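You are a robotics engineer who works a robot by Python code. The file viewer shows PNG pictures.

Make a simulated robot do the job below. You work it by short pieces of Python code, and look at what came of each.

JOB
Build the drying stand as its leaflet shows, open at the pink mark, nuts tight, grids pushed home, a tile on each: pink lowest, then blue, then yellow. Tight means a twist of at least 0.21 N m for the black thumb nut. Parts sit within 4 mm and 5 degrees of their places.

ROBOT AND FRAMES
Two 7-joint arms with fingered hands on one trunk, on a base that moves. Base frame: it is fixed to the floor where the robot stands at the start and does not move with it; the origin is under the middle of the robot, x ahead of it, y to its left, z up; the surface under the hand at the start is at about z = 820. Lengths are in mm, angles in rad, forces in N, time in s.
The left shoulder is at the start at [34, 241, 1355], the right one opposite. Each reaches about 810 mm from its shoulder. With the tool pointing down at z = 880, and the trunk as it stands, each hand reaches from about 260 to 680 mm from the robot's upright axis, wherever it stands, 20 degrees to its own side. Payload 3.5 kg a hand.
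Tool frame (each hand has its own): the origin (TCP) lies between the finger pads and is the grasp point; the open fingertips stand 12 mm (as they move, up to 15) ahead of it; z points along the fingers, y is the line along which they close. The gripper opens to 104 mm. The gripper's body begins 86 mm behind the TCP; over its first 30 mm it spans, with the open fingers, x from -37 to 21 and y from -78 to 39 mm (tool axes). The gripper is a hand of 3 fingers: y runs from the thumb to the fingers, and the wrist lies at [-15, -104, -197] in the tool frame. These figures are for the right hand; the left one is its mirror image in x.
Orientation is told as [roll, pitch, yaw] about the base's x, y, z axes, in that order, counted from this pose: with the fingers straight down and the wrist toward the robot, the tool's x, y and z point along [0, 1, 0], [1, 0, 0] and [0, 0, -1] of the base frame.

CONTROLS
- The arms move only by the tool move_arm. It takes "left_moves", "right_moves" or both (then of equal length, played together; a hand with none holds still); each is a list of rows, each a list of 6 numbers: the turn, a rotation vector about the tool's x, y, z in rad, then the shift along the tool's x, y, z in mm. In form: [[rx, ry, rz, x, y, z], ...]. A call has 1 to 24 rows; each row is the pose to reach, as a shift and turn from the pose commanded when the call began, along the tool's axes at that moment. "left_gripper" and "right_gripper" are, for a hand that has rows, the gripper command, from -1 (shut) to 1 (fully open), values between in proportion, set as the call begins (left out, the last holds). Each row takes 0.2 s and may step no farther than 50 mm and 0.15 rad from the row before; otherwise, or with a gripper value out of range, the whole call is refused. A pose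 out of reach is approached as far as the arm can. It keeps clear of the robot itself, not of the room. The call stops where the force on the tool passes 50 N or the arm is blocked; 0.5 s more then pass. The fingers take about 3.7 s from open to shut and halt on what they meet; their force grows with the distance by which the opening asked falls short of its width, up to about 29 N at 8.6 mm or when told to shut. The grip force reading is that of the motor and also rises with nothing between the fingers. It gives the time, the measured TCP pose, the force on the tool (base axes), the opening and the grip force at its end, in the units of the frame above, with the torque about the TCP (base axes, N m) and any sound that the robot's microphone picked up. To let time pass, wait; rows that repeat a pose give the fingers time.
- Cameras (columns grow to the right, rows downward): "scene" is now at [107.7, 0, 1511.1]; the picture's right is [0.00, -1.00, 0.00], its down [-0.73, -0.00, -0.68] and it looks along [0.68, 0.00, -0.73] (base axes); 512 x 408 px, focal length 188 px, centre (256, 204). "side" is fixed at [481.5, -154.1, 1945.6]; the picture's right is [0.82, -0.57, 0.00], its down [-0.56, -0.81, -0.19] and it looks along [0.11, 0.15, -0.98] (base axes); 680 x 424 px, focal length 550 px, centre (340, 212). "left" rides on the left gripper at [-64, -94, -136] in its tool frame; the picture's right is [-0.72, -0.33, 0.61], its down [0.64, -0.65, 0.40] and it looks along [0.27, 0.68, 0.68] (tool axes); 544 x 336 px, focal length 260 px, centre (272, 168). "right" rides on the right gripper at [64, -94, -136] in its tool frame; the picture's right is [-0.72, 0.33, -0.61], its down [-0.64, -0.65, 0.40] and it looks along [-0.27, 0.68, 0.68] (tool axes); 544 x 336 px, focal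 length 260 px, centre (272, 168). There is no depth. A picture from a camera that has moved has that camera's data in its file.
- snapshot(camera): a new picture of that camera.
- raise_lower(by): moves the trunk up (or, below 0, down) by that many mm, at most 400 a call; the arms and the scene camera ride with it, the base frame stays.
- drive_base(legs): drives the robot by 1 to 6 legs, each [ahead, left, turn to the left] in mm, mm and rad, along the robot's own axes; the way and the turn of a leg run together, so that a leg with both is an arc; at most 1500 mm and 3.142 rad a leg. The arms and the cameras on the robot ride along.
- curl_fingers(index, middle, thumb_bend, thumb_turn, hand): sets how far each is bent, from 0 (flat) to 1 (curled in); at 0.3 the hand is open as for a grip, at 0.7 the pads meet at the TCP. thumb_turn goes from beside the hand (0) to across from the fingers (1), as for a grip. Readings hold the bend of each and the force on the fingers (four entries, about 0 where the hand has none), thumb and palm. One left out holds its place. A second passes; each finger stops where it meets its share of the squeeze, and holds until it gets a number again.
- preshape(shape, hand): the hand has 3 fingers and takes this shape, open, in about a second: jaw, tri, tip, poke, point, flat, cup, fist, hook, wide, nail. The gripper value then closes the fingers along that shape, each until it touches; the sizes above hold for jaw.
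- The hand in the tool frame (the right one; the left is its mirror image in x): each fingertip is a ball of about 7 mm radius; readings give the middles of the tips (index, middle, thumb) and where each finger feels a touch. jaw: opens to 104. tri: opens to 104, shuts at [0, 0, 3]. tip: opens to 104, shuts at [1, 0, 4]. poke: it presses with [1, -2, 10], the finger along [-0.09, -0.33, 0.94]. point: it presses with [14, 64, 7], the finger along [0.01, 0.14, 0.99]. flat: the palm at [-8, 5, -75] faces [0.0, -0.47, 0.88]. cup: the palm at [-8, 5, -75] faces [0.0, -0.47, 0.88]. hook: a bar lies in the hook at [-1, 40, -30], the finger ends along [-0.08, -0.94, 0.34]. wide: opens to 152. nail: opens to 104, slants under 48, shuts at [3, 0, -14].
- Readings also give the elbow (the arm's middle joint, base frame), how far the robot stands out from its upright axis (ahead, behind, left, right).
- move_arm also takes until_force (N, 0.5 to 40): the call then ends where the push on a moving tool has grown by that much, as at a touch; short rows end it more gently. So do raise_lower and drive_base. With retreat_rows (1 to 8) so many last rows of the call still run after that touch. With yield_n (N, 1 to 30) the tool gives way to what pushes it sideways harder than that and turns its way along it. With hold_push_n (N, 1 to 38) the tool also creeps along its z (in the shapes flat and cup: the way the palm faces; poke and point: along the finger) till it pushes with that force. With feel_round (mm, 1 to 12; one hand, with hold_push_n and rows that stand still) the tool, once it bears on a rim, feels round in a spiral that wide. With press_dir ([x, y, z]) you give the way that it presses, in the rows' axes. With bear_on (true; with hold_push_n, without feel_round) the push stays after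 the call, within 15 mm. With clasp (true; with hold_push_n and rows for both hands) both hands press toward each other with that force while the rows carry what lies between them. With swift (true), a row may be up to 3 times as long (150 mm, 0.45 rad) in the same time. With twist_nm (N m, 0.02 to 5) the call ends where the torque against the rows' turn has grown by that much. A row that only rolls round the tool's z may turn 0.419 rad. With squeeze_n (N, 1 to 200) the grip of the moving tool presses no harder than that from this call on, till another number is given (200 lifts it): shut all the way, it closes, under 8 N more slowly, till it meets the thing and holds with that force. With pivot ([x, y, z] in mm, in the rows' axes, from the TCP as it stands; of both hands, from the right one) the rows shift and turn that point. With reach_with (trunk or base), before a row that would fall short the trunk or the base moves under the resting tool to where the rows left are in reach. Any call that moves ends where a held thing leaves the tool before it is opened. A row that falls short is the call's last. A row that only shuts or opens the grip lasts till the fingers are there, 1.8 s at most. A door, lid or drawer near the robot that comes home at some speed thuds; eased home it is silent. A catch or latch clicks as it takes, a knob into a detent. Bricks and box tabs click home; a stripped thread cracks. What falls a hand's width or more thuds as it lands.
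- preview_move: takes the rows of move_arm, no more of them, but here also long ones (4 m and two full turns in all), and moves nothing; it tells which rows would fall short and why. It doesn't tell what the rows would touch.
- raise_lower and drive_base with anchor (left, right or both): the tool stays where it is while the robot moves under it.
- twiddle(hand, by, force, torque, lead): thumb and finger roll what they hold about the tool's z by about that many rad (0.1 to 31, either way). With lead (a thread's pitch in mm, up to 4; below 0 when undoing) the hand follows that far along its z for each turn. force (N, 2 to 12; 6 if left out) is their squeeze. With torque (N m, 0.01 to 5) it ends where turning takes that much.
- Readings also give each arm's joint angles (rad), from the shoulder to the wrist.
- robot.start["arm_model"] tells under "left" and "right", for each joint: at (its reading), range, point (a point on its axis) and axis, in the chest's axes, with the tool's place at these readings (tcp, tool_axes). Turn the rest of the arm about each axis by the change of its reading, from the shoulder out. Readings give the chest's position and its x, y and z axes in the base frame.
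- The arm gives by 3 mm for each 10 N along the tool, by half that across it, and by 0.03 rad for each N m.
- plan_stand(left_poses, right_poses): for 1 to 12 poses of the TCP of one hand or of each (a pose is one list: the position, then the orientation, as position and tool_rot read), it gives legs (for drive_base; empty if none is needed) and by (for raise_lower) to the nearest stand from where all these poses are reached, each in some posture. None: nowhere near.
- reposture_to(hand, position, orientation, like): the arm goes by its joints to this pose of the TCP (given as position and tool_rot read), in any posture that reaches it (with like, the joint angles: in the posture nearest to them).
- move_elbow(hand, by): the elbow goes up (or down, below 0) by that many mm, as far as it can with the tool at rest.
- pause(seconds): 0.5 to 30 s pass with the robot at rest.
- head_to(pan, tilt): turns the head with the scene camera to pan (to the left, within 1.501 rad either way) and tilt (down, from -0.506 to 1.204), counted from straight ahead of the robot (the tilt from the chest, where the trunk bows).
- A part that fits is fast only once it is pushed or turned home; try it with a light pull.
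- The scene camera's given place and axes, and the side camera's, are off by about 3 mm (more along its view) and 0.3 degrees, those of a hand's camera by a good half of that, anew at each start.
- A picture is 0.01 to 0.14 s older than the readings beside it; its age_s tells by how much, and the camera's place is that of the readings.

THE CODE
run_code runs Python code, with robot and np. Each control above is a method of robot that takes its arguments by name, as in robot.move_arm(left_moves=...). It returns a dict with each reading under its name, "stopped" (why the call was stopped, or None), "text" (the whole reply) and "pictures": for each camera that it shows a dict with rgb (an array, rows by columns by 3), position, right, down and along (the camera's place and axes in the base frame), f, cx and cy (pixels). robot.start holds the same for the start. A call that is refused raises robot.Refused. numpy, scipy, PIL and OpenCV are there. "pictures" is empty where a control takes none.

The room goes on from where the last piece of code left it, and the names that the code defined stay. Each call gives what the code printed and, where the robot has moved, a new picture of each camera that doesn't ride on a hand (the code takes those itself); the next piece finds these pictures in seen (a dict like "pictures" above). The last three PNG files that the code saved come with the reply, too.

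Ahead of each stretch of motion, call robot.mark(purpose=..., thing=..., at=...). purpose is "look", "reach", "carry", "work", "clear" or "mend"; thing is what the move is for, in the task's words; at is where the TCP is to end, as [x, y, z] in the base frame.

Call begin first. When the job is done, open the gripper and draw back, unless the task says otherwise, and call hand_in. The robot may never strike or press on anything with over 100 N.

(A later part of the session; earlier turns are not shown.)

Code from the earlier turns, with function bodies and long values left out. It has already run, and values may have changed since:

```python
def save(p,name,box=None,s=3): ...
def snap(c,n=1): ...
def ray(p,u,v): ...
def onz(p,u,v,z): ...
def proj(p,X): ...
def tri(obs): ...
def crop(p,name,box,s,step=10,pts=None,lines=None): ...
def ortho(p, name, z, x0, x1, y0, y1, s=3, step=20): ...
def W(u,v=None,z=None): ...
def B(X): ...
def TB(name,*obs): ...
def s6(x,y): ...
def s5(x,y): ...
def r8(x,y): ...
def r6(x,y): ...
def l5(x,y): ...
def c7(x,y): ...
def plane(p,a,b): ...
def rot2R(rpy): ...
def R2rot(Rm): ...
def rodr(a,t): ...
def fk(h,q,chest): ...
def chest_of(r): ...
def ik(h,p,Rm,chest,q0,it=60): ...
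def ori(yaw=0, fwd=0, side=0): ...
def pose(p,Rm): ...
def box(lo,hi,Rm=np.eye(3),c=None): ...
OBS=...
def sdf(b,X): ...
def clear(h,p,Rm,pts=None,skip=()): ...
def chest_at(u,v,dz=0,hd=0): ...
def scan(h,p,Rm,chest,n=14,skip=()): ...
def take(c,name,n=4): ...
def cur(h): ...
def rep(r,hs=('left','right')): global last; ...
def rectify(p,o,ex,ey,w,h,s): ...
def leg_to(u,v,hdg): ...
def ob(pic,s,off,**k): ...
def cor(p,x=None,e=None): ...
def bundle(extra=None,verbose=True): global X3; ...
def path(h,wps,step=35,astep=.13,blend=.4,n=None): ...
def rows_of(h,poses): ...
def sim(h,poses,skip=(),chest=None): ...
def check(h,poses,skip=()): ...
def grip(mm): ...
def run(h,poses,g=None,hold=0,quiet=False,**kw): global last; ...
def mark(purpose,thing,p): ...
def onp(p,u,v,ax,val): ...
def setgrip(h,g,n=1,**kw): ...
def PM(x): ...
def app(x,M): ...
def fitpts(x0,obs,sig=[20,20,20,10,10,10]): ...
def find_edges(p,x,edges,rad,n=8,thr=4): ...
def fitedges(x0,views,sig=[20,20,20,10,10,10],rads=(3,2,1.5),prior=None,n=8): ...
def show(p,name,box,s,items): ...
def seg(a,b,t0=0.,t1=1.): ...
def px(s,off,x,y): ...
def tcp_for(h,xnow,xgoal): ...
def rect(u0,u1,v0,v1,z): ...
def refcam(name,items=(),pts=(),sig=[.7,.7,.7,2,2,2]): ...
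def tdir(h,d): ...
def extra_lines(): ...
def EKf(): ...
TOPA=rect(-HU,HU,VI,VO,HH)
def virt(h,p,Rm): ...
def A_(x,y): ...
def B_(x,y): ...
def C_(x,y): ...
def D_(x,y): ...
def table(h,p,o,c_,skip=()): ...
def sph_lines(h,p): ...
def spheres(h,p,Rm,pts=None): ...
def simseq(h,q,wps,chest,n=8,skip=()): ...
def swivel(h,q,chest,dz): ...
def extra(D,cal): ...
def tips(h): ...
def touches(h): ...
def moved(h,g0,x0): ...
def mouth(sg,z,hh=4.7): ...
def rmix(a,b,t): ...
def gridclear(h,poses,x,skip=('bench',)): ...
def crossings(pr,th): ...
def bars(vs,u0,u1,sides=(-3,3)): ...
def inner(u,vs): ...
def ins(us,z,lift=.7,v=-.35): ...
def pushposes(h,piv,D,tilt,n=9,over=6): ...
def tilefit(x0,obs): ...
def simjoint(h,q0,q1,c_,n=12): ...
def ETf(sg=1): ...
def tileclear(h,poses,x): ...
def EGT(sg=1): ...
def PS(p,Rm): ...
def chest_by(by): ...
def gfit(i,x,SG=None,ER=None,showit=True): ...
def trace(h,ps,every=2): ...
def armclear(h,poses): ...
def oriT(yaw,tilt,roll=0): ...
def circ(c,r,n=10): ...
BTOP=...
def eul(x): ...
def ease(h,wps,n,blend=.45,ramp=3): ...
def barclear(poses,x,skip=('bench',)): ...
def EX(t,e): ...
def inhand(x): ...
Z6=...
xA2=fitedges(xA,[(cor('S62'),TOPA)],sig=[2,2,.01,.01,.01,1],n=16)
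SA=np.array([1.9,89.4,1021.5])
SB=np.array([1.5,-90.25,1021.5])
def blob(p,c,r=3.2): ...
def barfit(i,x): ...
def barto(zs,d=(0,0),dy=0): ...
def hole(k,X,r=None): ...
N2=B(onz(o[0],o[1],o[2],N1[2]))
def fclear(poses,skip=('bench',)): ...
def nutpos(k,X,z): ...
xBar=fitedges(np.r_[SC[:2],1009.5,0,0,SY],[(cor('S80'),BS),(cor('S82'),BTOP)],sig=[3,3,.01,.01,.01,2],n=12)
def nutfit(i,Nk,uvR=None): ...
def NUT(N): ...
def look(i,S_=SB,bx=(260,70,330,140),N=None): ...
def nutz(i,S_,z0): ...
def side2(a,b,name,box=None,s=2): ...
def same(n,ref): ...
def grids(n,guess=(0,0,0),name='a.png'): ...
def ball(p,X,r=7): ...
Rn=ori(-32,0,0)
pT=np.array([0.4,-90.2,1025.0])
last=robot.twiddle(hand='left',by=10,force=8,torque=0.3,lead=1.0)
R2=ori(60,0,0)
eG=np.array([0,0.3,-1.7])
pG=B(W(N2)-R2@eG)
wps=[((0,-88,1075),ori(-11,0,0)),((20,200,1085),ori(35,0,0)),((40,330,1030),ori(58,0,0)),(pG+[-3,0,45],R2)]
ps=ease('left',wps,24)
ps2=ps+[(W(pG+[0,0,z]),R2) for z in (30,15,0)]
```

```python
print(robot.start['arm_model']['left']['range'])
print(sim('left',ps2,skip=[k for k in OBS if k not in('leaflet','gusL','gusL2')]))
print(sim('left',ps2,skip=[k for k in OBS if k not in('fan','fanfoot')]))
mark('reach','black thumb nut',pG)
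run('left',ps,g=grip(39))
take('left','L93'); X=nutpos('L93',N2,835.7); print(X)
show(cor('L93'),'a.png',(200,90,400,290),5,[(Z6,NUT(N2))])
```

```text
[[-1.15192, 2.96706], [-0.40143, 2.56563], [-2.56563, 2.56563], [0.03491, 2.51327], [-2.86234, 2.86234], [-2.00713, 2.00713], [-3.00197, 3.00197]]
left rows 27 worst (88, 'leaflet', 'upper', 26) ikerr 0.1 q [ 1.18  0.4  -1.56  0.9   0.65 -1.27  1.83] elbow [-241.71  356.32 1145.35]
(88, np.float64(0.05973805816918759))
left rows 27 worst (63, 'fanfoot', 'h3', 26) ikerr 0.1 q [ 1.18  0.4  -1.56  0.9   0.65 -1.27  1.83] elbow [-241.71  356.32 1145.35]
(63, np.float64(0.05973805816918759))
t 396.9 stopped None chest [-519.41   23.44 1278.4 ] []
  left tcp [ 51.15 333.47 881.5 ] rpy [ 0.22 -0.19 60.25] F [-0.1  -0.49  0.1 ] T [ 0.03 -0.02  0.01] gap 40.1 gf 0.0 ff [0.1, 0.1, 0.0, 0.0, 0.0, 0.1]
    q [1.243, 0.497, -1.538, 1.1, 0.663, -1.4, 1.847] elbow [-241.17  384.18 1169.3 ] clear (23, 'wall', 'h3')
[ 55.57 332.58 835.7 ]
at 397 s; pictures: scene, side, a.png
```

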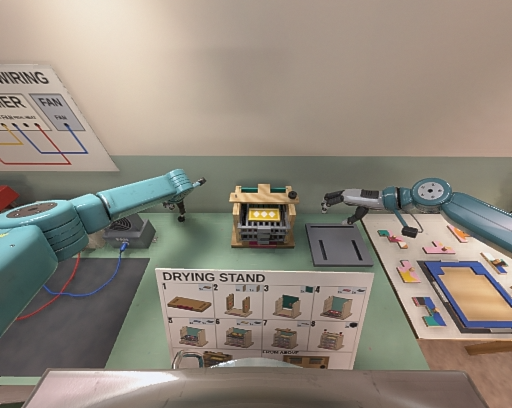

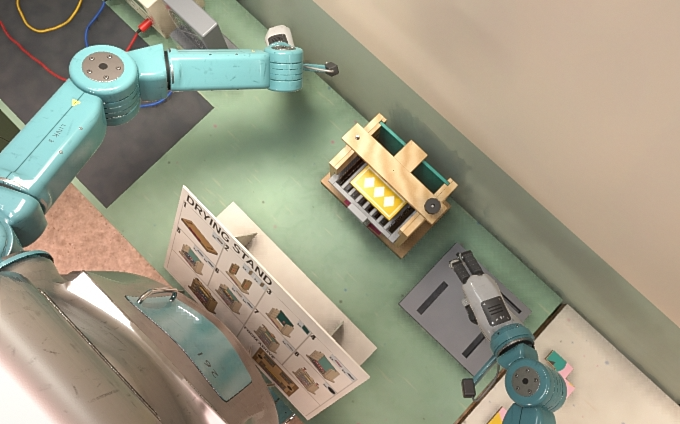

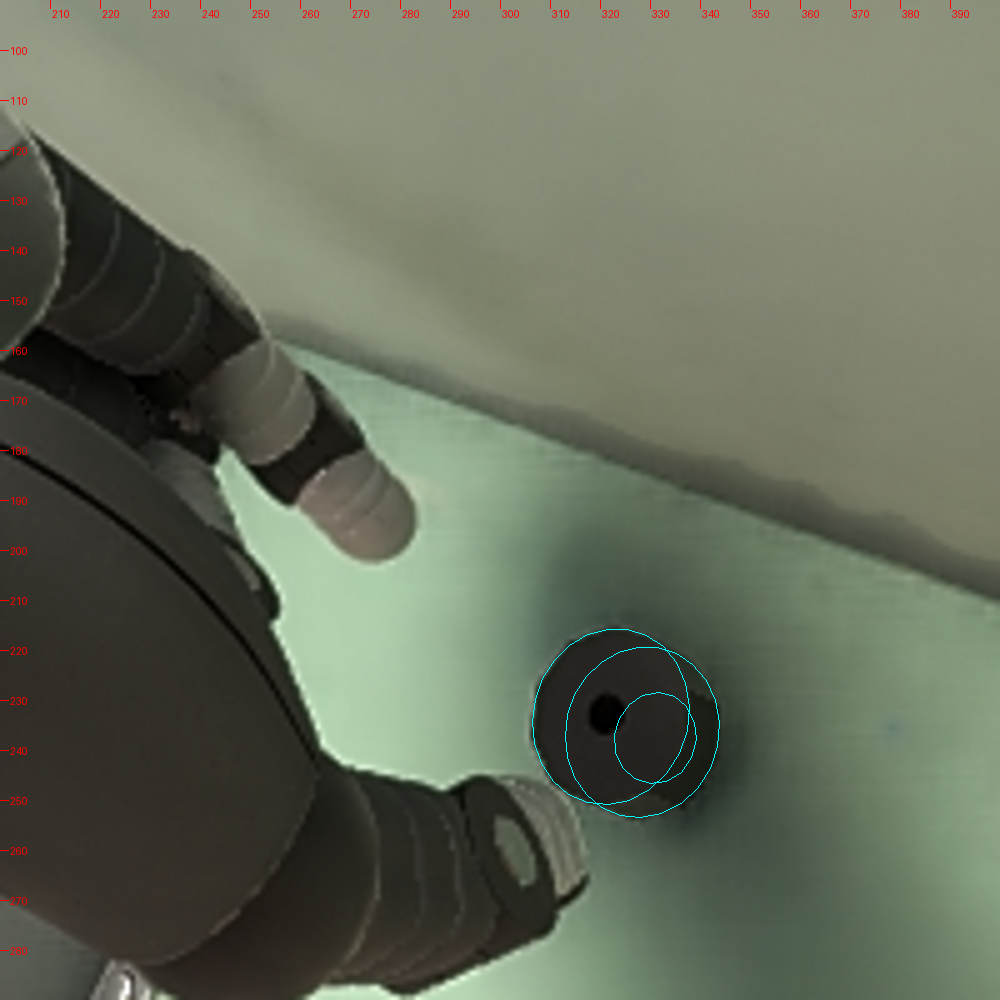

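```python
ps=ease('left',[(pG+[0,0,18],R2),(pG+[0,0,0.3],R2)],6)
run('left',ps)
take('left','L94'); X=nutpos('L94',N2,835.7); P_,R_=cur('left'); print(X,R_.T@(W(X)-P_)); print(last['left_fingertips'])
show(cor('L94'),'a.png',(200,130,360,290),6,[(Z6,NUT(N2))])
```

```text
t 398.4 stopped None chest [-519.39   23.53 1278.4 ] []
  left tcp [ 56.17 332.06 834.9 ] rpy [ 0.18 -0.04 59.8 ] F [-0.29 -0.45 -0.9 ] T [-0.02  0.04  0.02] gap 40.1 gf 0.1 ff [0.0, 0.0, 0.1, 0.0, 0.1, 0.0]
    q [1.171, 0.401, -1.538, 0.895, 0.627, -1.269, 1.824] elbow [-242.75  355.23 1148.8 ] clear (17, 'wall', 'h3')
[ 56.22 332.09 835.7 ] [-0.03  0.05 -0.8 ]
[[0.0, 26.3, 4.2], [8.9, -4.6, -47.0], [-0.4, -27.9, 2.9]]
at 398 s; pictures: scene, side, a.png
```

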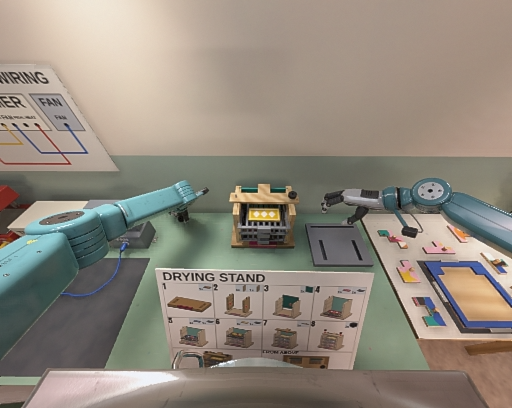

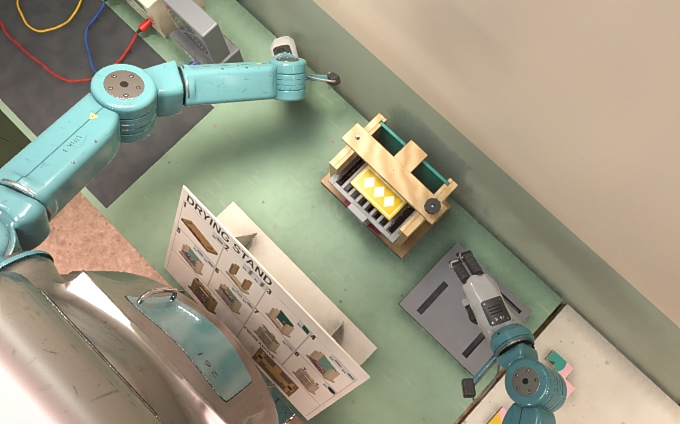

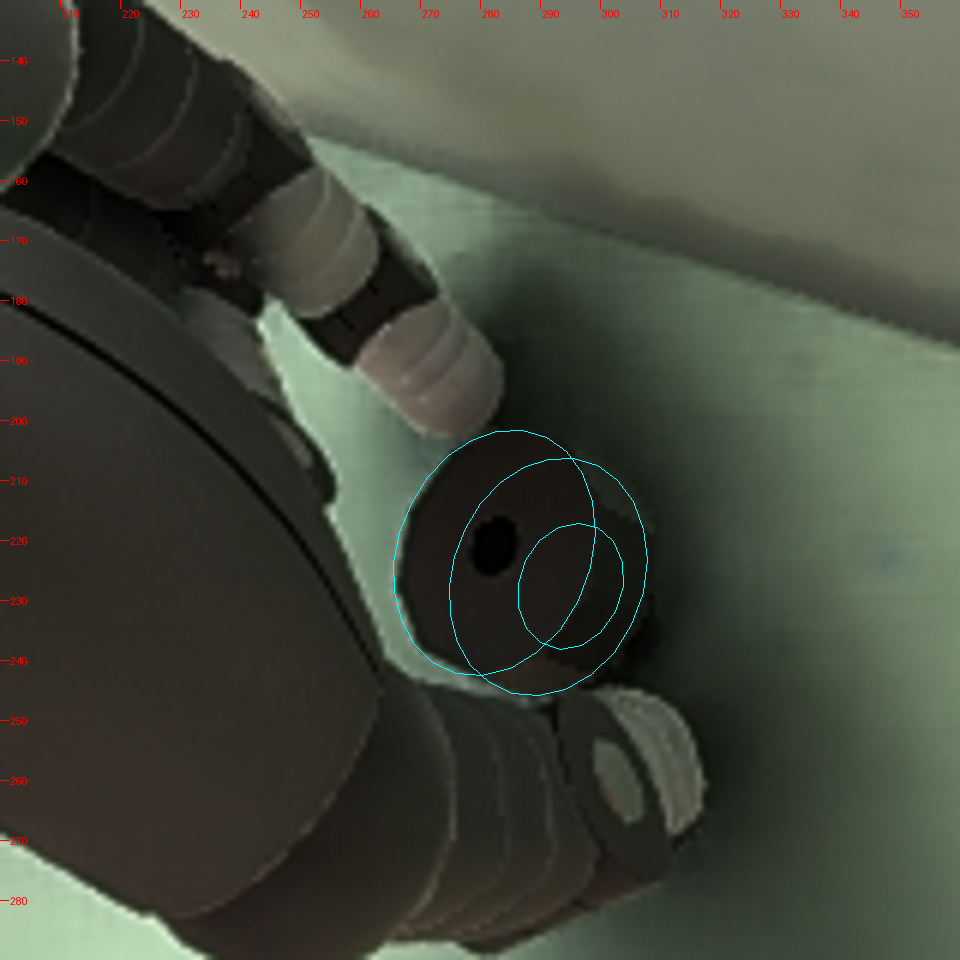

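```python
last=robot.move_arm(left_moves=[[0,0,0,0,0,0.6]]*6,left_gripper=-1,squeeze_n=8); rep(last,('left',)); print(last['left_fingertips'],touches('left'))
take('left','L95'); X=nutpos('L95',N2,835.7); P_,R_=cur('left'); e2=R_.T@(W(X)-P_); print(X,e2,hole('L95',X)[1:])
show(cor('L95'),'a.png',(200,130,360,290),6,[(Z6,NUT(X))])
for yaw in (60,45,30):
    RA=ori(yaw,0,0); pA=B(W(SA+[0,0,15.5+9])-RA@e2)
    wps=[((50,331,880),R2),((30,290,1075),ori((60*2+yaw)/3,0,0)),(pA+[0,0,32],RA),(pA,RA)]
    ps=ease('left',wps,22); check('left',ps,skip=('bench',)); print(fclear(ps[2:])); Q=trace('left',ps,0); armclear('left',ps)
# wrist room at stud A
pA0=SA+[0,0,5]
q=np.array(last['left_joint angles'])
pp=ps+[(W(pA0),ori(y,0,0)) for y in range(30,-125,-5)]
Q=trace('left',pp,3)
```

```text
t 400.9 stopped None chest [-519.41   23.44 1278.4 ] []
  left tcp [ 56.05 334.53 834.7 ] rpy [ 0.18 -0.04 59.8 ] F [-0.2   0.55  0.7 ] T [ 0.02 -0.02 -0.02] gap 22.1 gf 8.2 ff [7.6, 0.0, 0.0, 0.1, 7.7, 0.0]
    q [1.169, 0.4, -1.538, 0.894, 0.625, -1.269, 1.824] elbow [-241.87  357.61 1143.5 ] clear (17, 'wall', 'h3')
[[-0.2, 16.9, 4.2], [8.5, -2.6, -57.7], [-0.2, -20.8, 3.1]] [array([ 61.7, 344.3, 830.8]), None, array([ 49.2, 321.3, 831.7])]
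[ 54.26 332.79 835.7 ] [ 0.67 -2.41 -1.01] (np.float64(282.5493479928407), np.float64(222.6368788886048))
left rows 22 worst (18, 'wall', 'h3', 0) ikerr 0.0 q [ 1.51  0.05 -1.48  1.22  0.86 -1.96  2.08] elbow [-199.7   251.5  1237.47]
preview: every row is in reach
left fingertips at the last pose, as now bent (base frame): [[690.0, 103.0, 1041.0], [676.0, 88.0, 1103.0], [678.0, 68.0, 1042.0]]
(13.7, 'wall', 0)
min [ 1.17  0.05 -1.54  0.91  0.63 -2.01  1.82] max [ 1.56  0.58 -1.4   1.46  0.88 -1.27  2.08] maxstep [0.03 0.07 0.03 0.09 0.03 0.07 0.03]
arm clear (201, 'cam', 'h3', 21)
left rows 22 worst (18, 'wall', 'h3', 0) ikerr 0.0 q [ 1.49  0.15 -1.46  1.39  0.79 -1.88  1.9 ] elbow [-200.6   279.89 1232.22]
preview: every row is in reach
left fingertips at the last pose, as now bent (base frame): [[694.0, 101.0, 1041.0], [676.0, 90.0, 1103.0], [674.0, 70.0, 1042.0]]
(13.6, 'wall', 0)
min [ 1.17  0.15 -1.54  0.91  0.63 -1.92  1.79] max [ 1.54  0.6  -1.41  1.53  0.83 -1.27  1.9 ] maxstep [0.03 0.06 0.02 0.09 0.02 0.06 0.02]
arm clear (196, 'cam', 'h3', 21)
left rows 22 worst (18, 'wall', 'h3', 0) ikerr 0.0 q [ 1.49  0.24 -1.48  1.52  0.78 -1.74  1.72] elbow [-203.22  308.16 1233.76]
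preview: every row is in reach
left fingertips at the last pose, as now bent (base frame): [[698.0, 98.0, 1041.0], [678.0, 92.0, 1103.0], [670.0, 73.0, 1042.0]]
(13.6, 'wall', 0)
min [ 1.17  0.24 -1.54  0.91  0.63 -1.8   1.7 ] max [ 1.54  0.62 -1.42  1.6   0.83 -1.27  1.83] maxstep [0.04 0.05 0.02 0.09 0.02 0.06 0.02]
arm clear (201, 'cam', 'h3', 21)
[ 56. 334. 838.] [ 1.17  0.41 -1.54  0.91  0.63 -1.27  1.82] 0 [-243.  358. 1146.] (18, 'wall', 'h3')
[ 49. 328. 893.] [ 1.25  0.52 -1.52  1.16  0.66 -1.43  1.83] 0 [-245.  388. 1171.] (25, 'wall', 'h3')
[ 42. 314. 962.] [ 1.35  0.59 -1.48  1.37  0.71 -1.58  1.79] 0 [-245.  409. 1201.] (31, 'wall', 'h3')
[  34.  293. 1029.] [ 1.45  0.62 -1.45  1.51  0.78 -1.7   1.74] 0 [-242.  416. 1230.] (37, 'wall', 'h3')
[  24.  239. 1070.] [ 1.52  0.55 -1.42  1.59  0.82 -1.78  1.71] 0 [-230.  398. 1247.] (46, 'wall', 'h3')
[  15.  170. 1076.] [ 1.54  0.42 -1.43  1.59  0.83 -1.8   1.71] 0 [-214.  360. 1249.] (53, 'wall', 'h3')
[   6.  100. 1076.] [ 1.54  0.26 -1.44  1.54  0.82 -1.79  1.7 ] 0 [-202.  315. 1250.] (60, 'wall', 'h3')
[   4.   90. 1045.] [ 1.49  0.24 -1.48  1.52  0.78 -1.74  1.72] 0 [-203.  308. 1234.] (61, 'wall', 'h3')
[   2.   89. 1026.] [ 1.47  0.3  -1.51  1.59  0.76 -1.61  1.61] 0 [-208.  327. 1226.] (61, 'studA', 'thumb')
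[   2.   89. 1026.] [ 1.48  0.39 -1.52  1.66  0.78 -1.44  1.4 ] 0 [-214.  352. 1229.] (59, 'wall', 'h3')
[   2.   89. 1026.] [ 1.48  0.46 -1.52  1.69  0.84 -1.25  1.14] 0 [-221.  374. 1231.] (57, 'wall', 'h3')
[   2.   89. 1026.] [ 1.48  0.52 -1.52  1.67  0.97 -1.08  0.83] 0 [-227.  389. 1233.] (56, 'wall', 'h3')
[   2.   89. 1026.] [ 1.49  0.54 -1.52  1.6   1.17 -0.95  0.44] 0 [-230.  396. 1235.] (56, 'wall', 'h3')
[   2.   89. 1026.] [ 1.48  0.54 -1.49  1.5   1.43 -0.91 -0.01] 0 [-230.  394. 1233.] (57, 'wall', 'h3')
[   2.   89. 1026.] [ 1.46  0.49 -1.44  1.35  1.67 -0.98 -0.46] 0 [-225.  382. 1227.] (59, 'wall', 'h3')
[   2.   89. 1026.] [ 1.44  0.42 -1.38  1.17  1.82 -1.14 -0.85] 0 [-218.  360. 1223.] (41, 'wall', 'wrist')
[   2.   89. 1026.] [ 1.45  0.3  -1.35  0.95  1.92 -1.33 -1.2 ] 0 [-208.  328. 1225.] (14, 'wall', 'wrist')
[   2.   89. 1026.] [ 1.48  0.15 -1.34  0.64  1.96 -1.54 -1.55] 0 [-200.  280. 1234.] (-10, 'wall', 'wrist')
min [ 1.17  0.06 -1.54  0.48  0.63 -1.8  -1.68] max [ 1.54  0.62 -1.34  1.69  1.96 -0.91  1.83] maxstep [0.04 0.08 0.02 0.16 0.09 0.08 0.16]
at 401 s; pictures: scene, side, a.png
```

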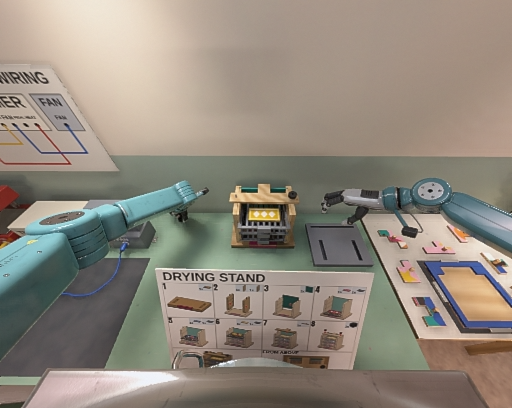

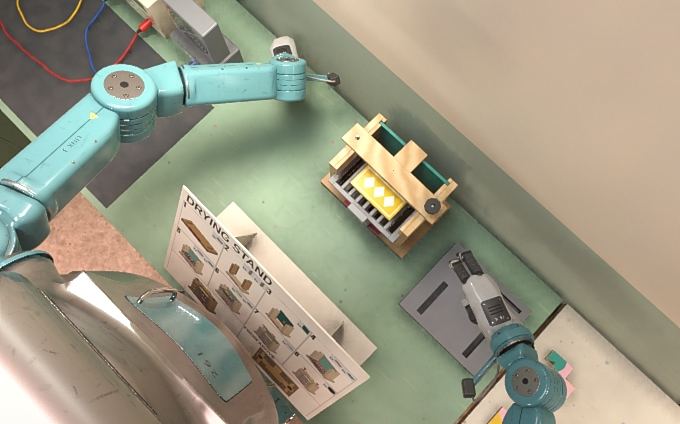

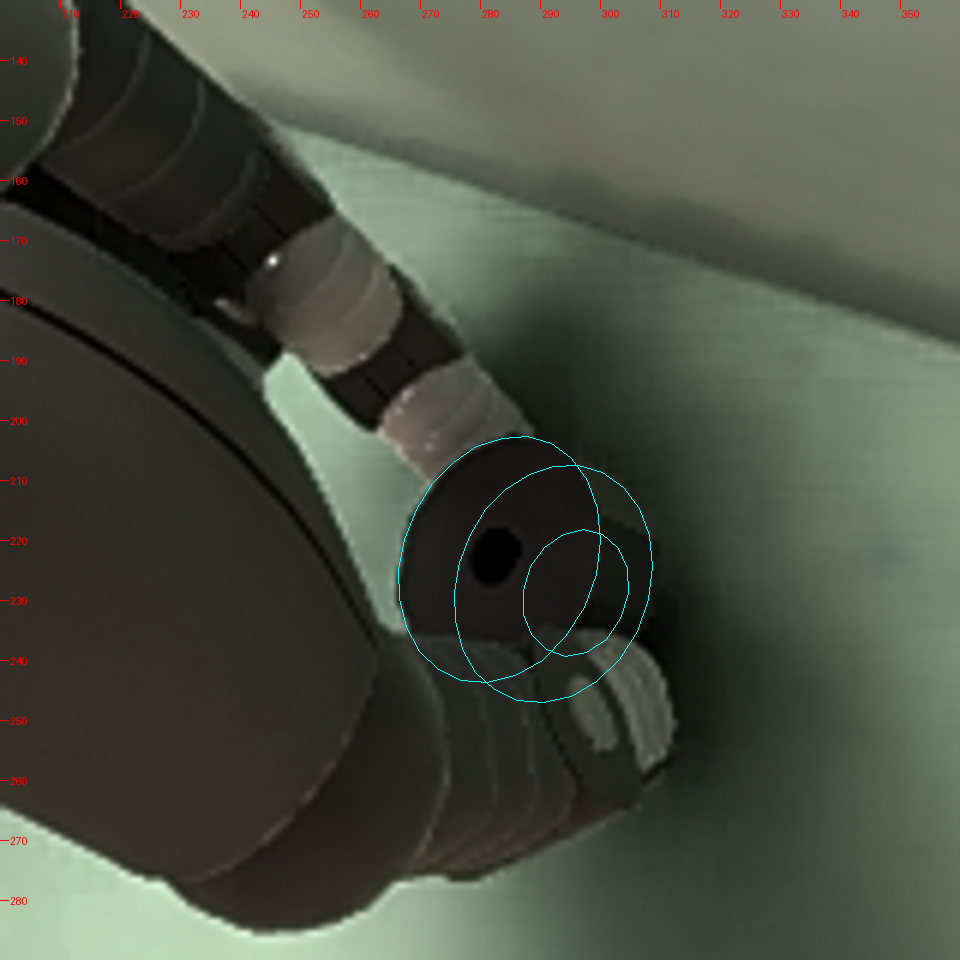

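```python
e2=np.array([0.3,-2.1,-1.0]); UVN=(282.55,222.6)
RA=ori(35,0,0); pA=B(W(SA+[0,0,15.5+8])-RA@e2)
wps=[((50,331,880),R2),((30,285,1070),ori(52,0,0)),(pA+[0,0,30],RA),(pA,RA)]
ps=ease('left',wps,21); check('left',ps,skip=('bench',))
mark('carry','black thumb nut',pA-[0,0,15])
run('left',ps)
take('left','L96'); take('right','R96',8); same('R96','R75')
P_,R_=cur('left'); Nk=B(P_+R_@e2); print('kin',Nk, hole('L96',Nk)[1:])
show(cor('L96'),'a.png',(200,110,400,310),5,[(Z6,NUT(Nk)),(xBar,BTOP)])
show(cor('R96'),'b.png',(230,5,290,65),16,[(Z6,NUT(Nk)),(Z6,[np.array([SA,SA-[0,0,12]])])])
```

```text
left rows 21 worst (18, 'wall', 'h3', 0) ikerr 0.0 q [ 1.49  0.21 -1.48  1.48  0.78 -1.79  1.79] elbow [-202.2   299.13 1232.51]
preview: every row is in reach
left fingertips at the last pose, as now bent (base frame): [[696.0, 99.0, 1040.0], [677.0, 91.0, 1102.0], [671.0, 72.0, 1041.0]]
t 405.4 stopped None chest [-518.05   23.57 1277.6 ] []
  left tcp [   5.39   88.59 1044.2 ] rpy [-0.02  0.13 35.1 ] F [-0.41 -0.02 -1.7 ] T [ 0.02  0.04 -0.03] gap 22.0 gf 8.3 ff [7.6, 0.0, 0.0, 0.0, 7.8, 0.1]
    q [1.518, 0.204, -1.508, 1.475, 0.817, -1.772, 1.803] elbow [-200.49  298.6  1235.8 ] clear (61, 'wall', 'h3')
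shift [[0.05, 0.04], [0.08, 0.29], [0.09, -0.09], [-0.25, 0.02]]
kin [   3.51   87.63 1045.2 ] (np.float64(282.6479228850226), np.float64(222.42876224756657))
at 405 s; pictures: scene, side, a.png, b.png
```

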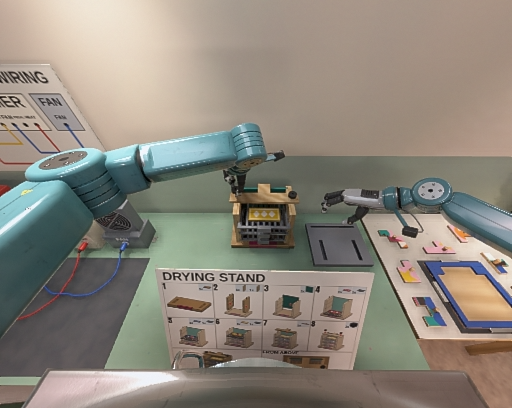

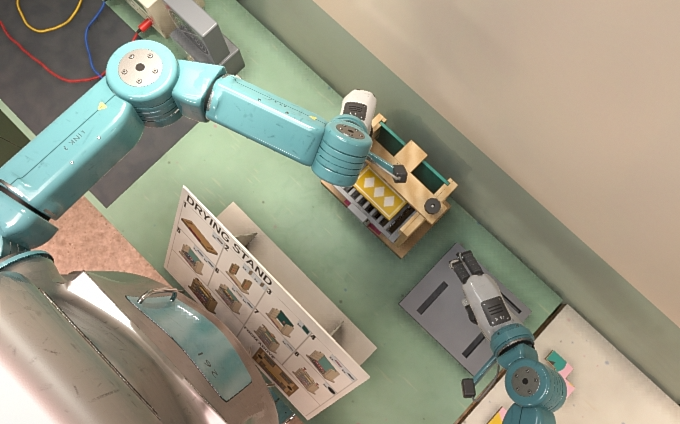

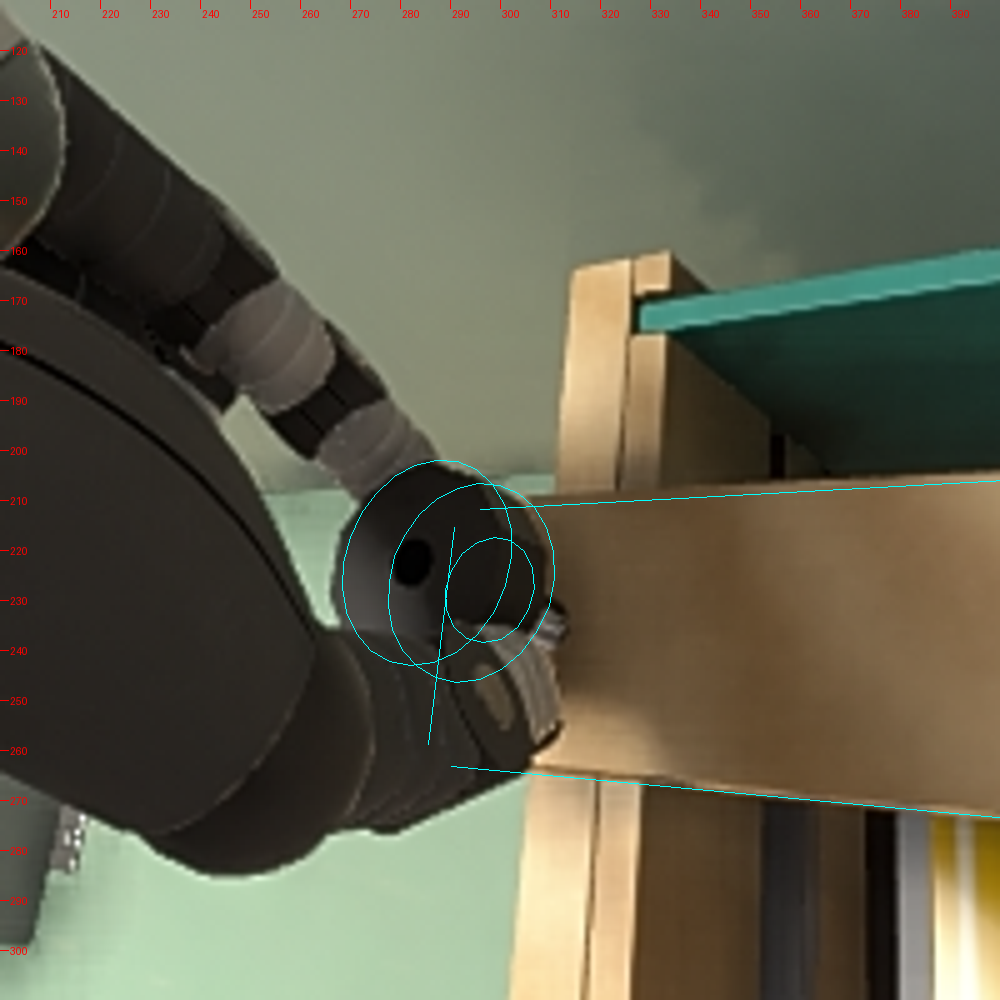

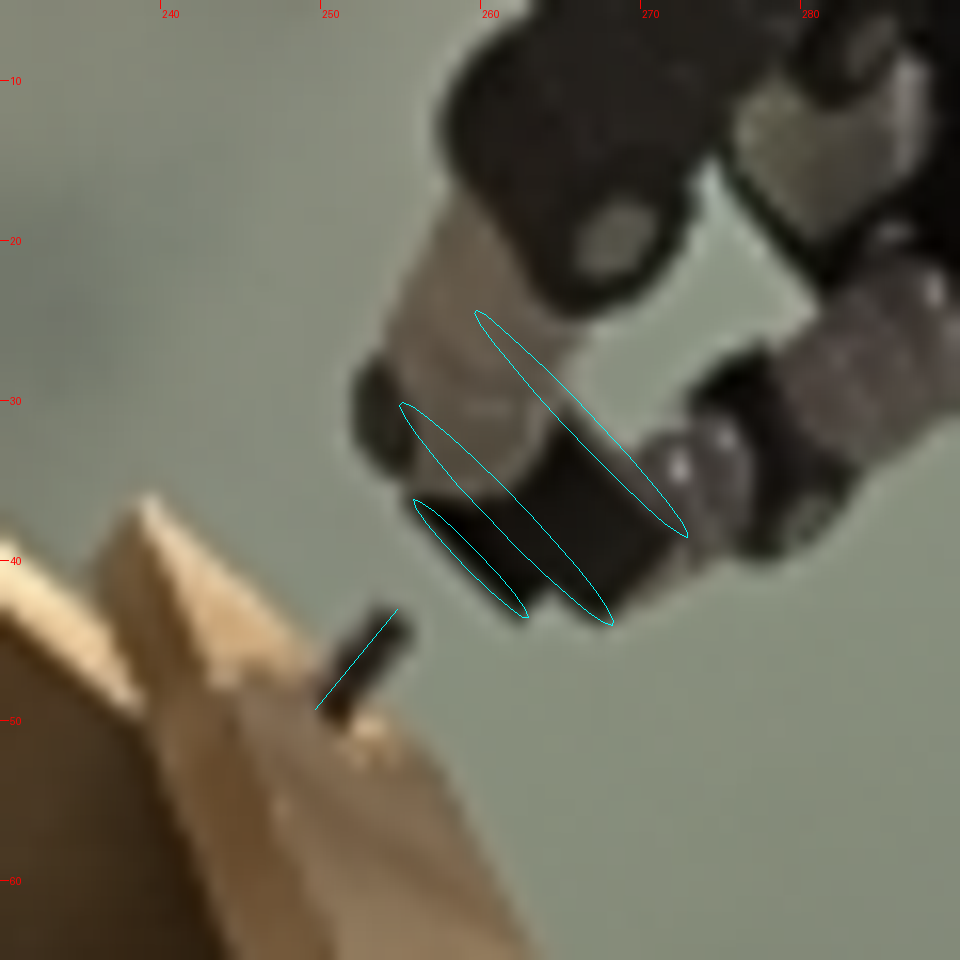

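```python
take('left','L96',12)
print(xA2,TOPA,xBar)
refcam('L96',[(xA2,TOPA)],sig=[1.5,1.5,1.5,2,2,2])
xb=fitedges(xBar,[(cor('L96'),BTOP),(cor('R96'),BTOP)],sig=[3,1,.3,.1,.1,1])
STUD=lambda S_:[np.array(e) for e in circ(S_,2.5,12)+circ(S_-[0,0,12],2.5,12)+circ(S_-[0,0,12],3.5,12)]
pL=cor('L96'); pb=dict(pL); pb['rgb']=np.clip((pL['rgb']/255.)**.6*255,0,255).astype(np.uint8)
Xn=nutpos('L96',Nk,1045.2); print(Xn)
show(pb,'a.png',(260,195,330,265),14,[(Z6,NUT(Xn)),(xb,BTOP),(xA2,TOPA)])
show(pb,'b.png',(295,220,325,250),30,[(Z6,STUD(SA))])
show(pL,'c.png',(260,140,400,336),5,[(xb,BTOP),(xA2,TOPA)])
```

```text
[  1.88  89.39 843.19   0.     0.04  -0.16] [[array([-58.68, -12.8 , 158.5 ]), array([ 58.68, -12.8 , 158.5 ])], [array([ 65.2 , -11.88, 158.5 ]), array([ 65.2 ,   4.68, 158.5 ])], [array([ 58.68,   5.6 , 158.5 ]), array([-58.68,   5.6 , 158.5 ])], [array([-65.2 ,   4.68, 158.5 ]), array([-65.2 , -11.88, 158.5 ])]] [   1.43   -0.17 1009.5     0.     -0.     -0.26]
cam L96 [ 0.88 -0.1   0.15  0.08  0.43  0.11] n 20 rms 0.26
edge fit [   2.39   -1.44 1009.77    0.08   -0.71   -0.72] sd [0.12 0.1  0.12 0.08 0.18 0.12] n 92 rms 0.57
[   3.36   88.12 1045.2 ]
at 405 s; pictures: a.png, b.png, c.png
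```

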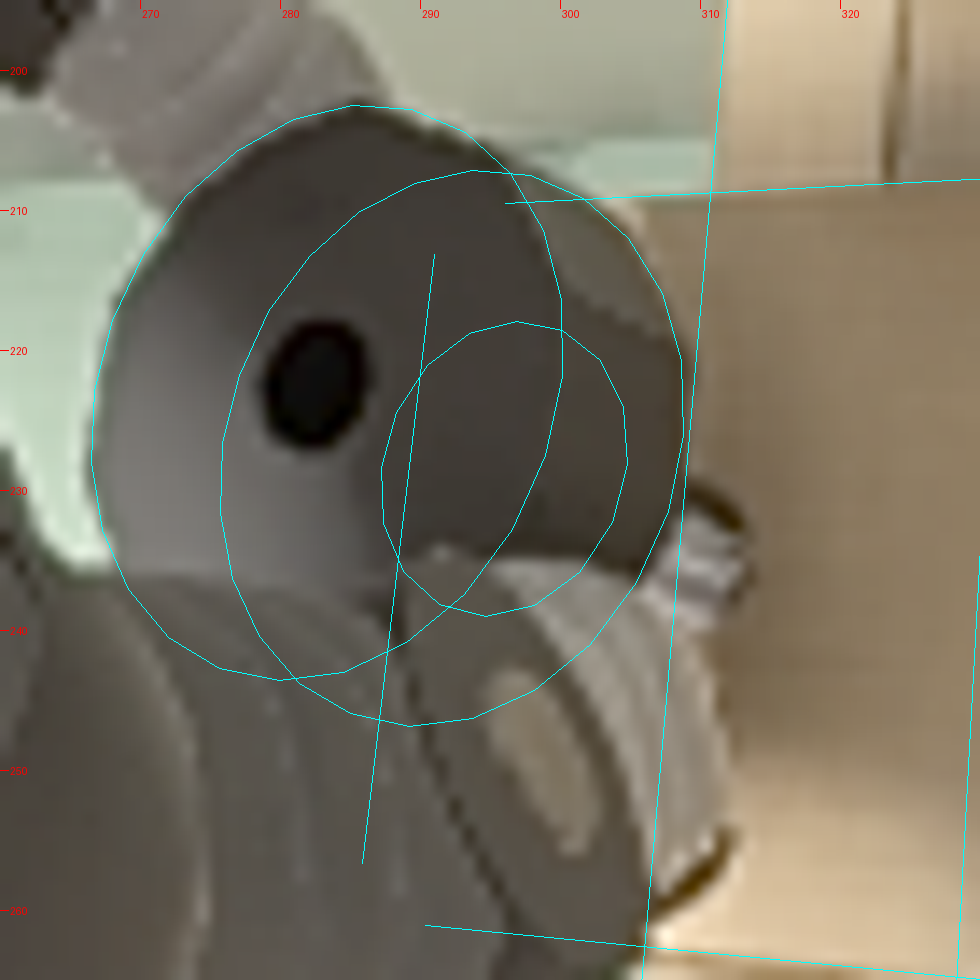

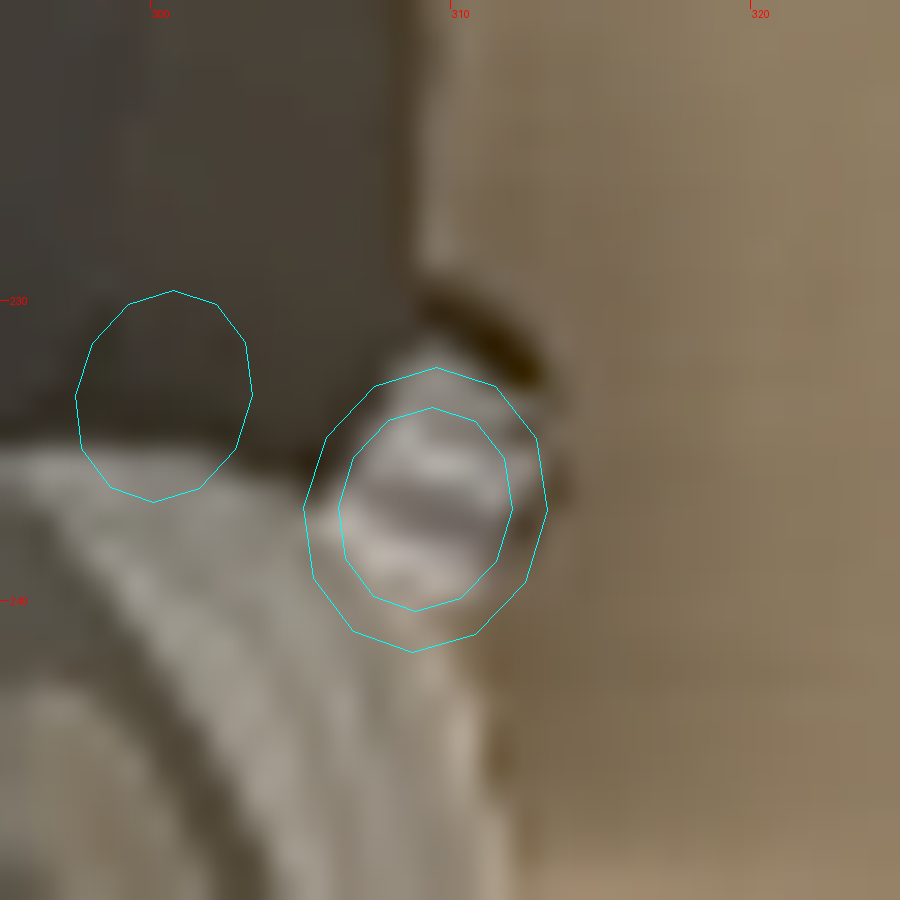

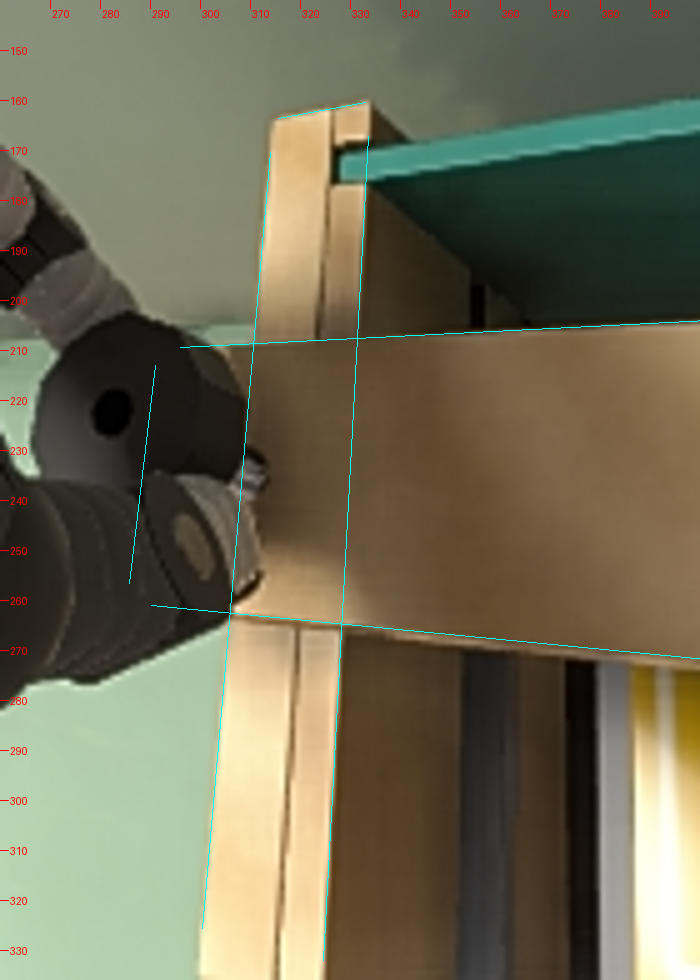

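```python
Sb=B(onz(pL,309.5,235.4,1009.5)); print(Sb)
SA=np.array([3.0,89.3,1021.5])
P_,R_=cur('left'); p0=B(P_); d=np.array([-0.35,0.8,0])
ps=[(W(p0+d*min(1,z/4)-[0,0,z]),RA) for z in (2,4,6,7.5,9,10.5,12,13.5,15,16.5,18)]
run('left',ps,until_force=2)
def lookA(i,z):
    take('left',f'L{i}',8); take('right',f'R{i}',8); same(f'R{i}','R75')
    pb=dict(cor(f'L{i}')); pb['rgb']=np.clip((pb['rgb']/255.)**.7*255,0,255).astype(np.uint8)
    P_,R_=cur('left'); Nk=B(P_+R_@e2); print('kin',Nk,'hole px',np.round(hole(f'L{i}',Nk)[1:],2))
    show(pb,'a.png',(220,140,380,300),6,[])
    show(cor(f'R{i}'),'b.png',(228,15,283,70),16,[(Z6,NUT(np.r_[SA[:2],Nk[2] if z is None else z]))])
lookA(97,None)
```

```text
[   3.05   89.2  1009.5 ]
t 408.3 stopped stopped in row 11 (left hand): the force on the tool changed by as much as was asked; the commanded pose now lies on the row's line, as far along as the tool got chest [-518.15   23.59 1277.6 ] []
  left tcp [   3.69   90.26 1029.4 ] rpy [-0.02  0.13 35.1 ] F [0.69 0.37 1.5 ] T [ 0.03 -0.01  0.01] gap 22.2 gf 7.5 ff [8.1, 0.1, 0.0, 0.1, 7.9, 0.0]
    q [1.491, 0.206, -1.518, 1.473, 0.792, -1.754, 1.813] elbow [-201.57  297.28 1228.6 ] clear (63, 'wall', 'h3')
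shift [[0.05, -0.05], [0.13, 0.31], [0.03, 0.17], [0.06, 0.07]]
kin [   1.8   89.3 1030.4] hole px [281.92 222.58]
at 408 s; pictures: scene, side, a.png, b.png
```

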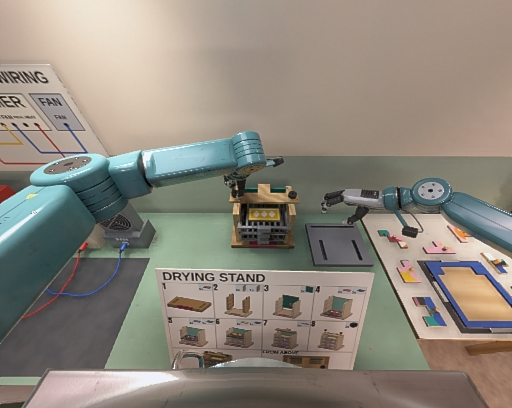

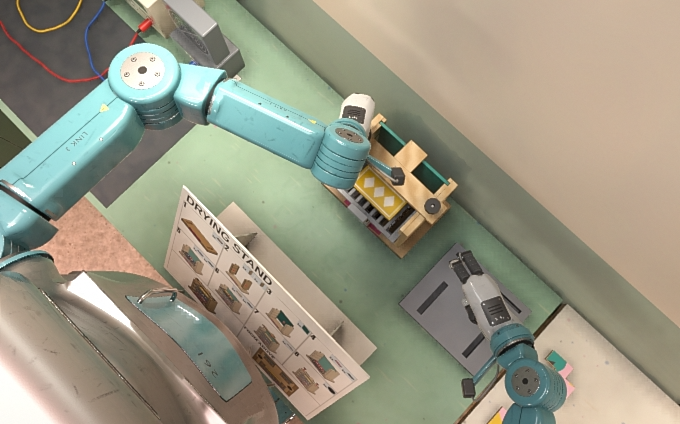

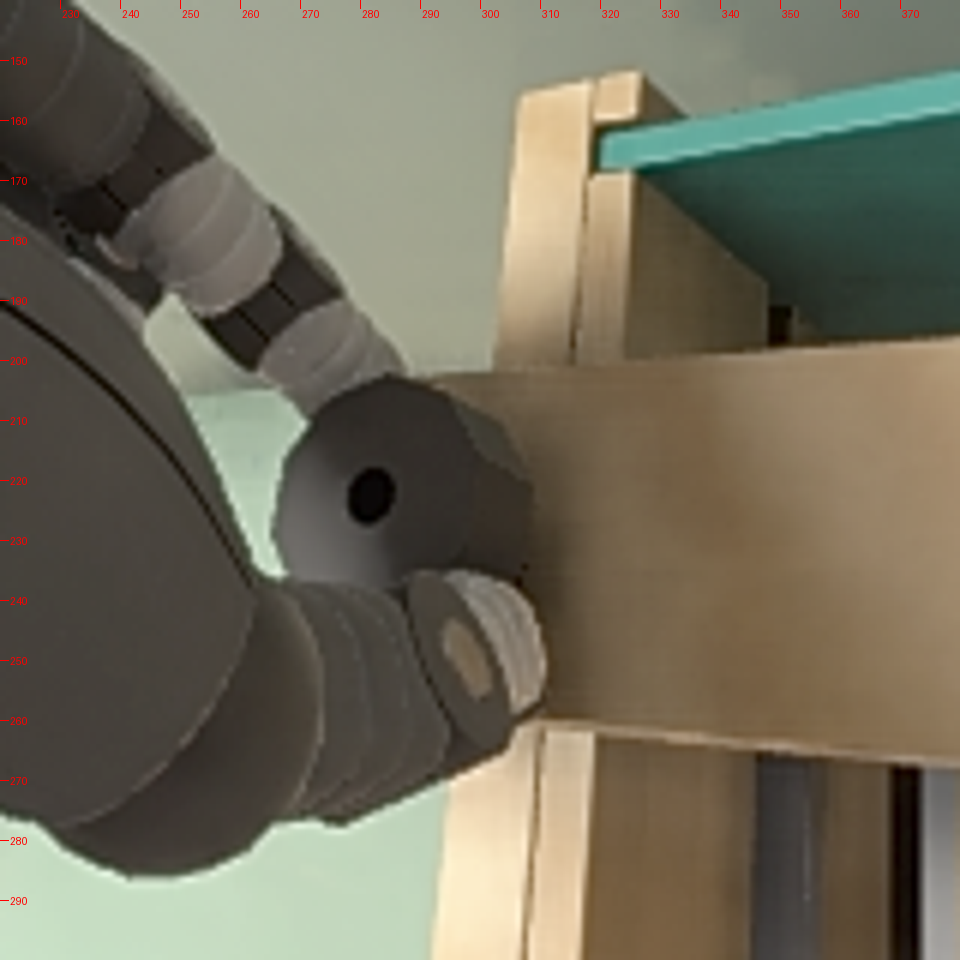

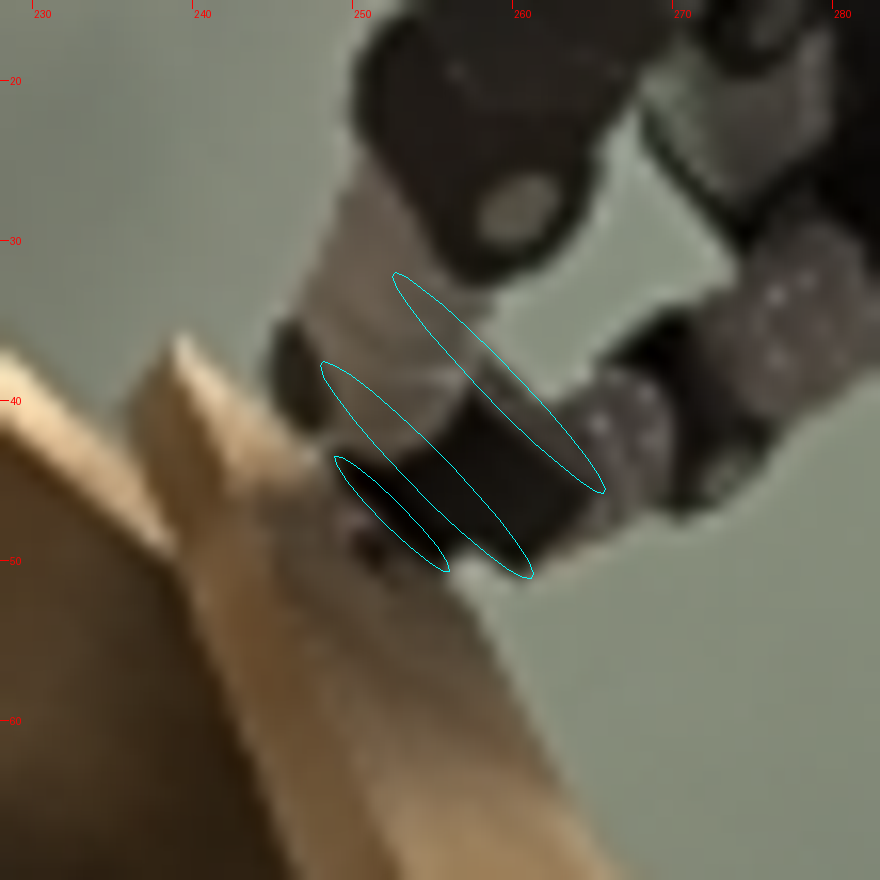

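```python
mark('work','black thumb nut',B(cur('left')[0])-[0,0,4.5])
an=[.1,.27,.46,.65,.84,.98,1.05]
last=robot.move_arm(left_moves=[[0,0,a,0,0,a*.2] for a in an],pivot=[0.1,-2.0,0],twist_nm=0.15); rep(last,('left',))
if not last['stopped']:
    last=robot.twiddle(hand='left',by=13,force=5,torque=0.3,lead=1.0); rep(last,('left',)); print(last['text'][-120:]); print(last['left_fingertips'])
lookA(98,1027.6)
grids('R98',(-2.5,-7,-20),'c.png')
```

```text
t 410.0 stopped None chest [-518.25   23.61 1277.1 ] []
  left tcp [   4.04   87.94 1028.4 ] rpy [  0.06  -0.28 -25.17] F [-1.41  0.08  1.4 ] T [-0.01 -0.04  0.01] gap 22.2 gf 8.0 ff [7.1, 0.1, 0.1, 0.0, 8.8, 0.0]
    q [1.497, 0.513, -1.529, 1.663, 0.972, -1.077, 0.831] elbow [-225.35  386.85 1235.2 ] clear (54, 'wall', 'h3')
t 455.7 stopped None chest [-517.95   23.56 1277.1 ] []
  left tcp [   3.79   88.2  1026.1 ] rpy [  0.06  -0.28 -25.06] F [ 0.69 -0.14  0.6 ] T [-0.02  0.    0.03] gap 31.1 gf 0.1 ff [0.1, 0.1, 0.0, 0.0, 0.1, 0.0]
    q [1.494, 0.513, -1.529, 1.663, 0.967, -1.075, 0.834] elbow [-221.98  387.4  1236.  ] clear (54, 'wall', 'h3')
.0777], [-0.1966, 0.9805, 0.0], [0.0762, 0.0153, 0.997]]
head pan, tilt: [0.0, 0.822]
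fingers rolled: 12.985
strokes: 23
[[-0.2, 20.9, 3.9], [9.0, -2.7, -52.0], [-0.9, -26.3, 2.9]]
shift [[-0.06, -0.07], [0.14, 0.08], [0.08, -0.03], [-0.17, 0.03]]
kin [   2.01   89.36 1027.09] hole px [283.41 222.95]
edge fit [ 49.05  -0.58 859.96   0.07  -0.04   0.87] sd [0.47 0.37 0.62 0.13 0.11 0.55] n 32 rms 0.95
edge fit [ 44.84  -0.48 906.25  -0.03  -0.05   0.03] sd [0.33 0.31 0.54 0.11 0.12 0.34] n 24 rms 0.27
edge fit [ 32.71  -0.54 954.44   0.08  -0.07   0.21] sd [0.41 0.34 0.53 0.14 0.13 0.5 ] n 28 rms 0.43
du [np.float64(-3.0), np.float64(-7.2), np.float64(-19.3)]
at 456 s; pictures: scene, side, a.png, b.png, c.png
```

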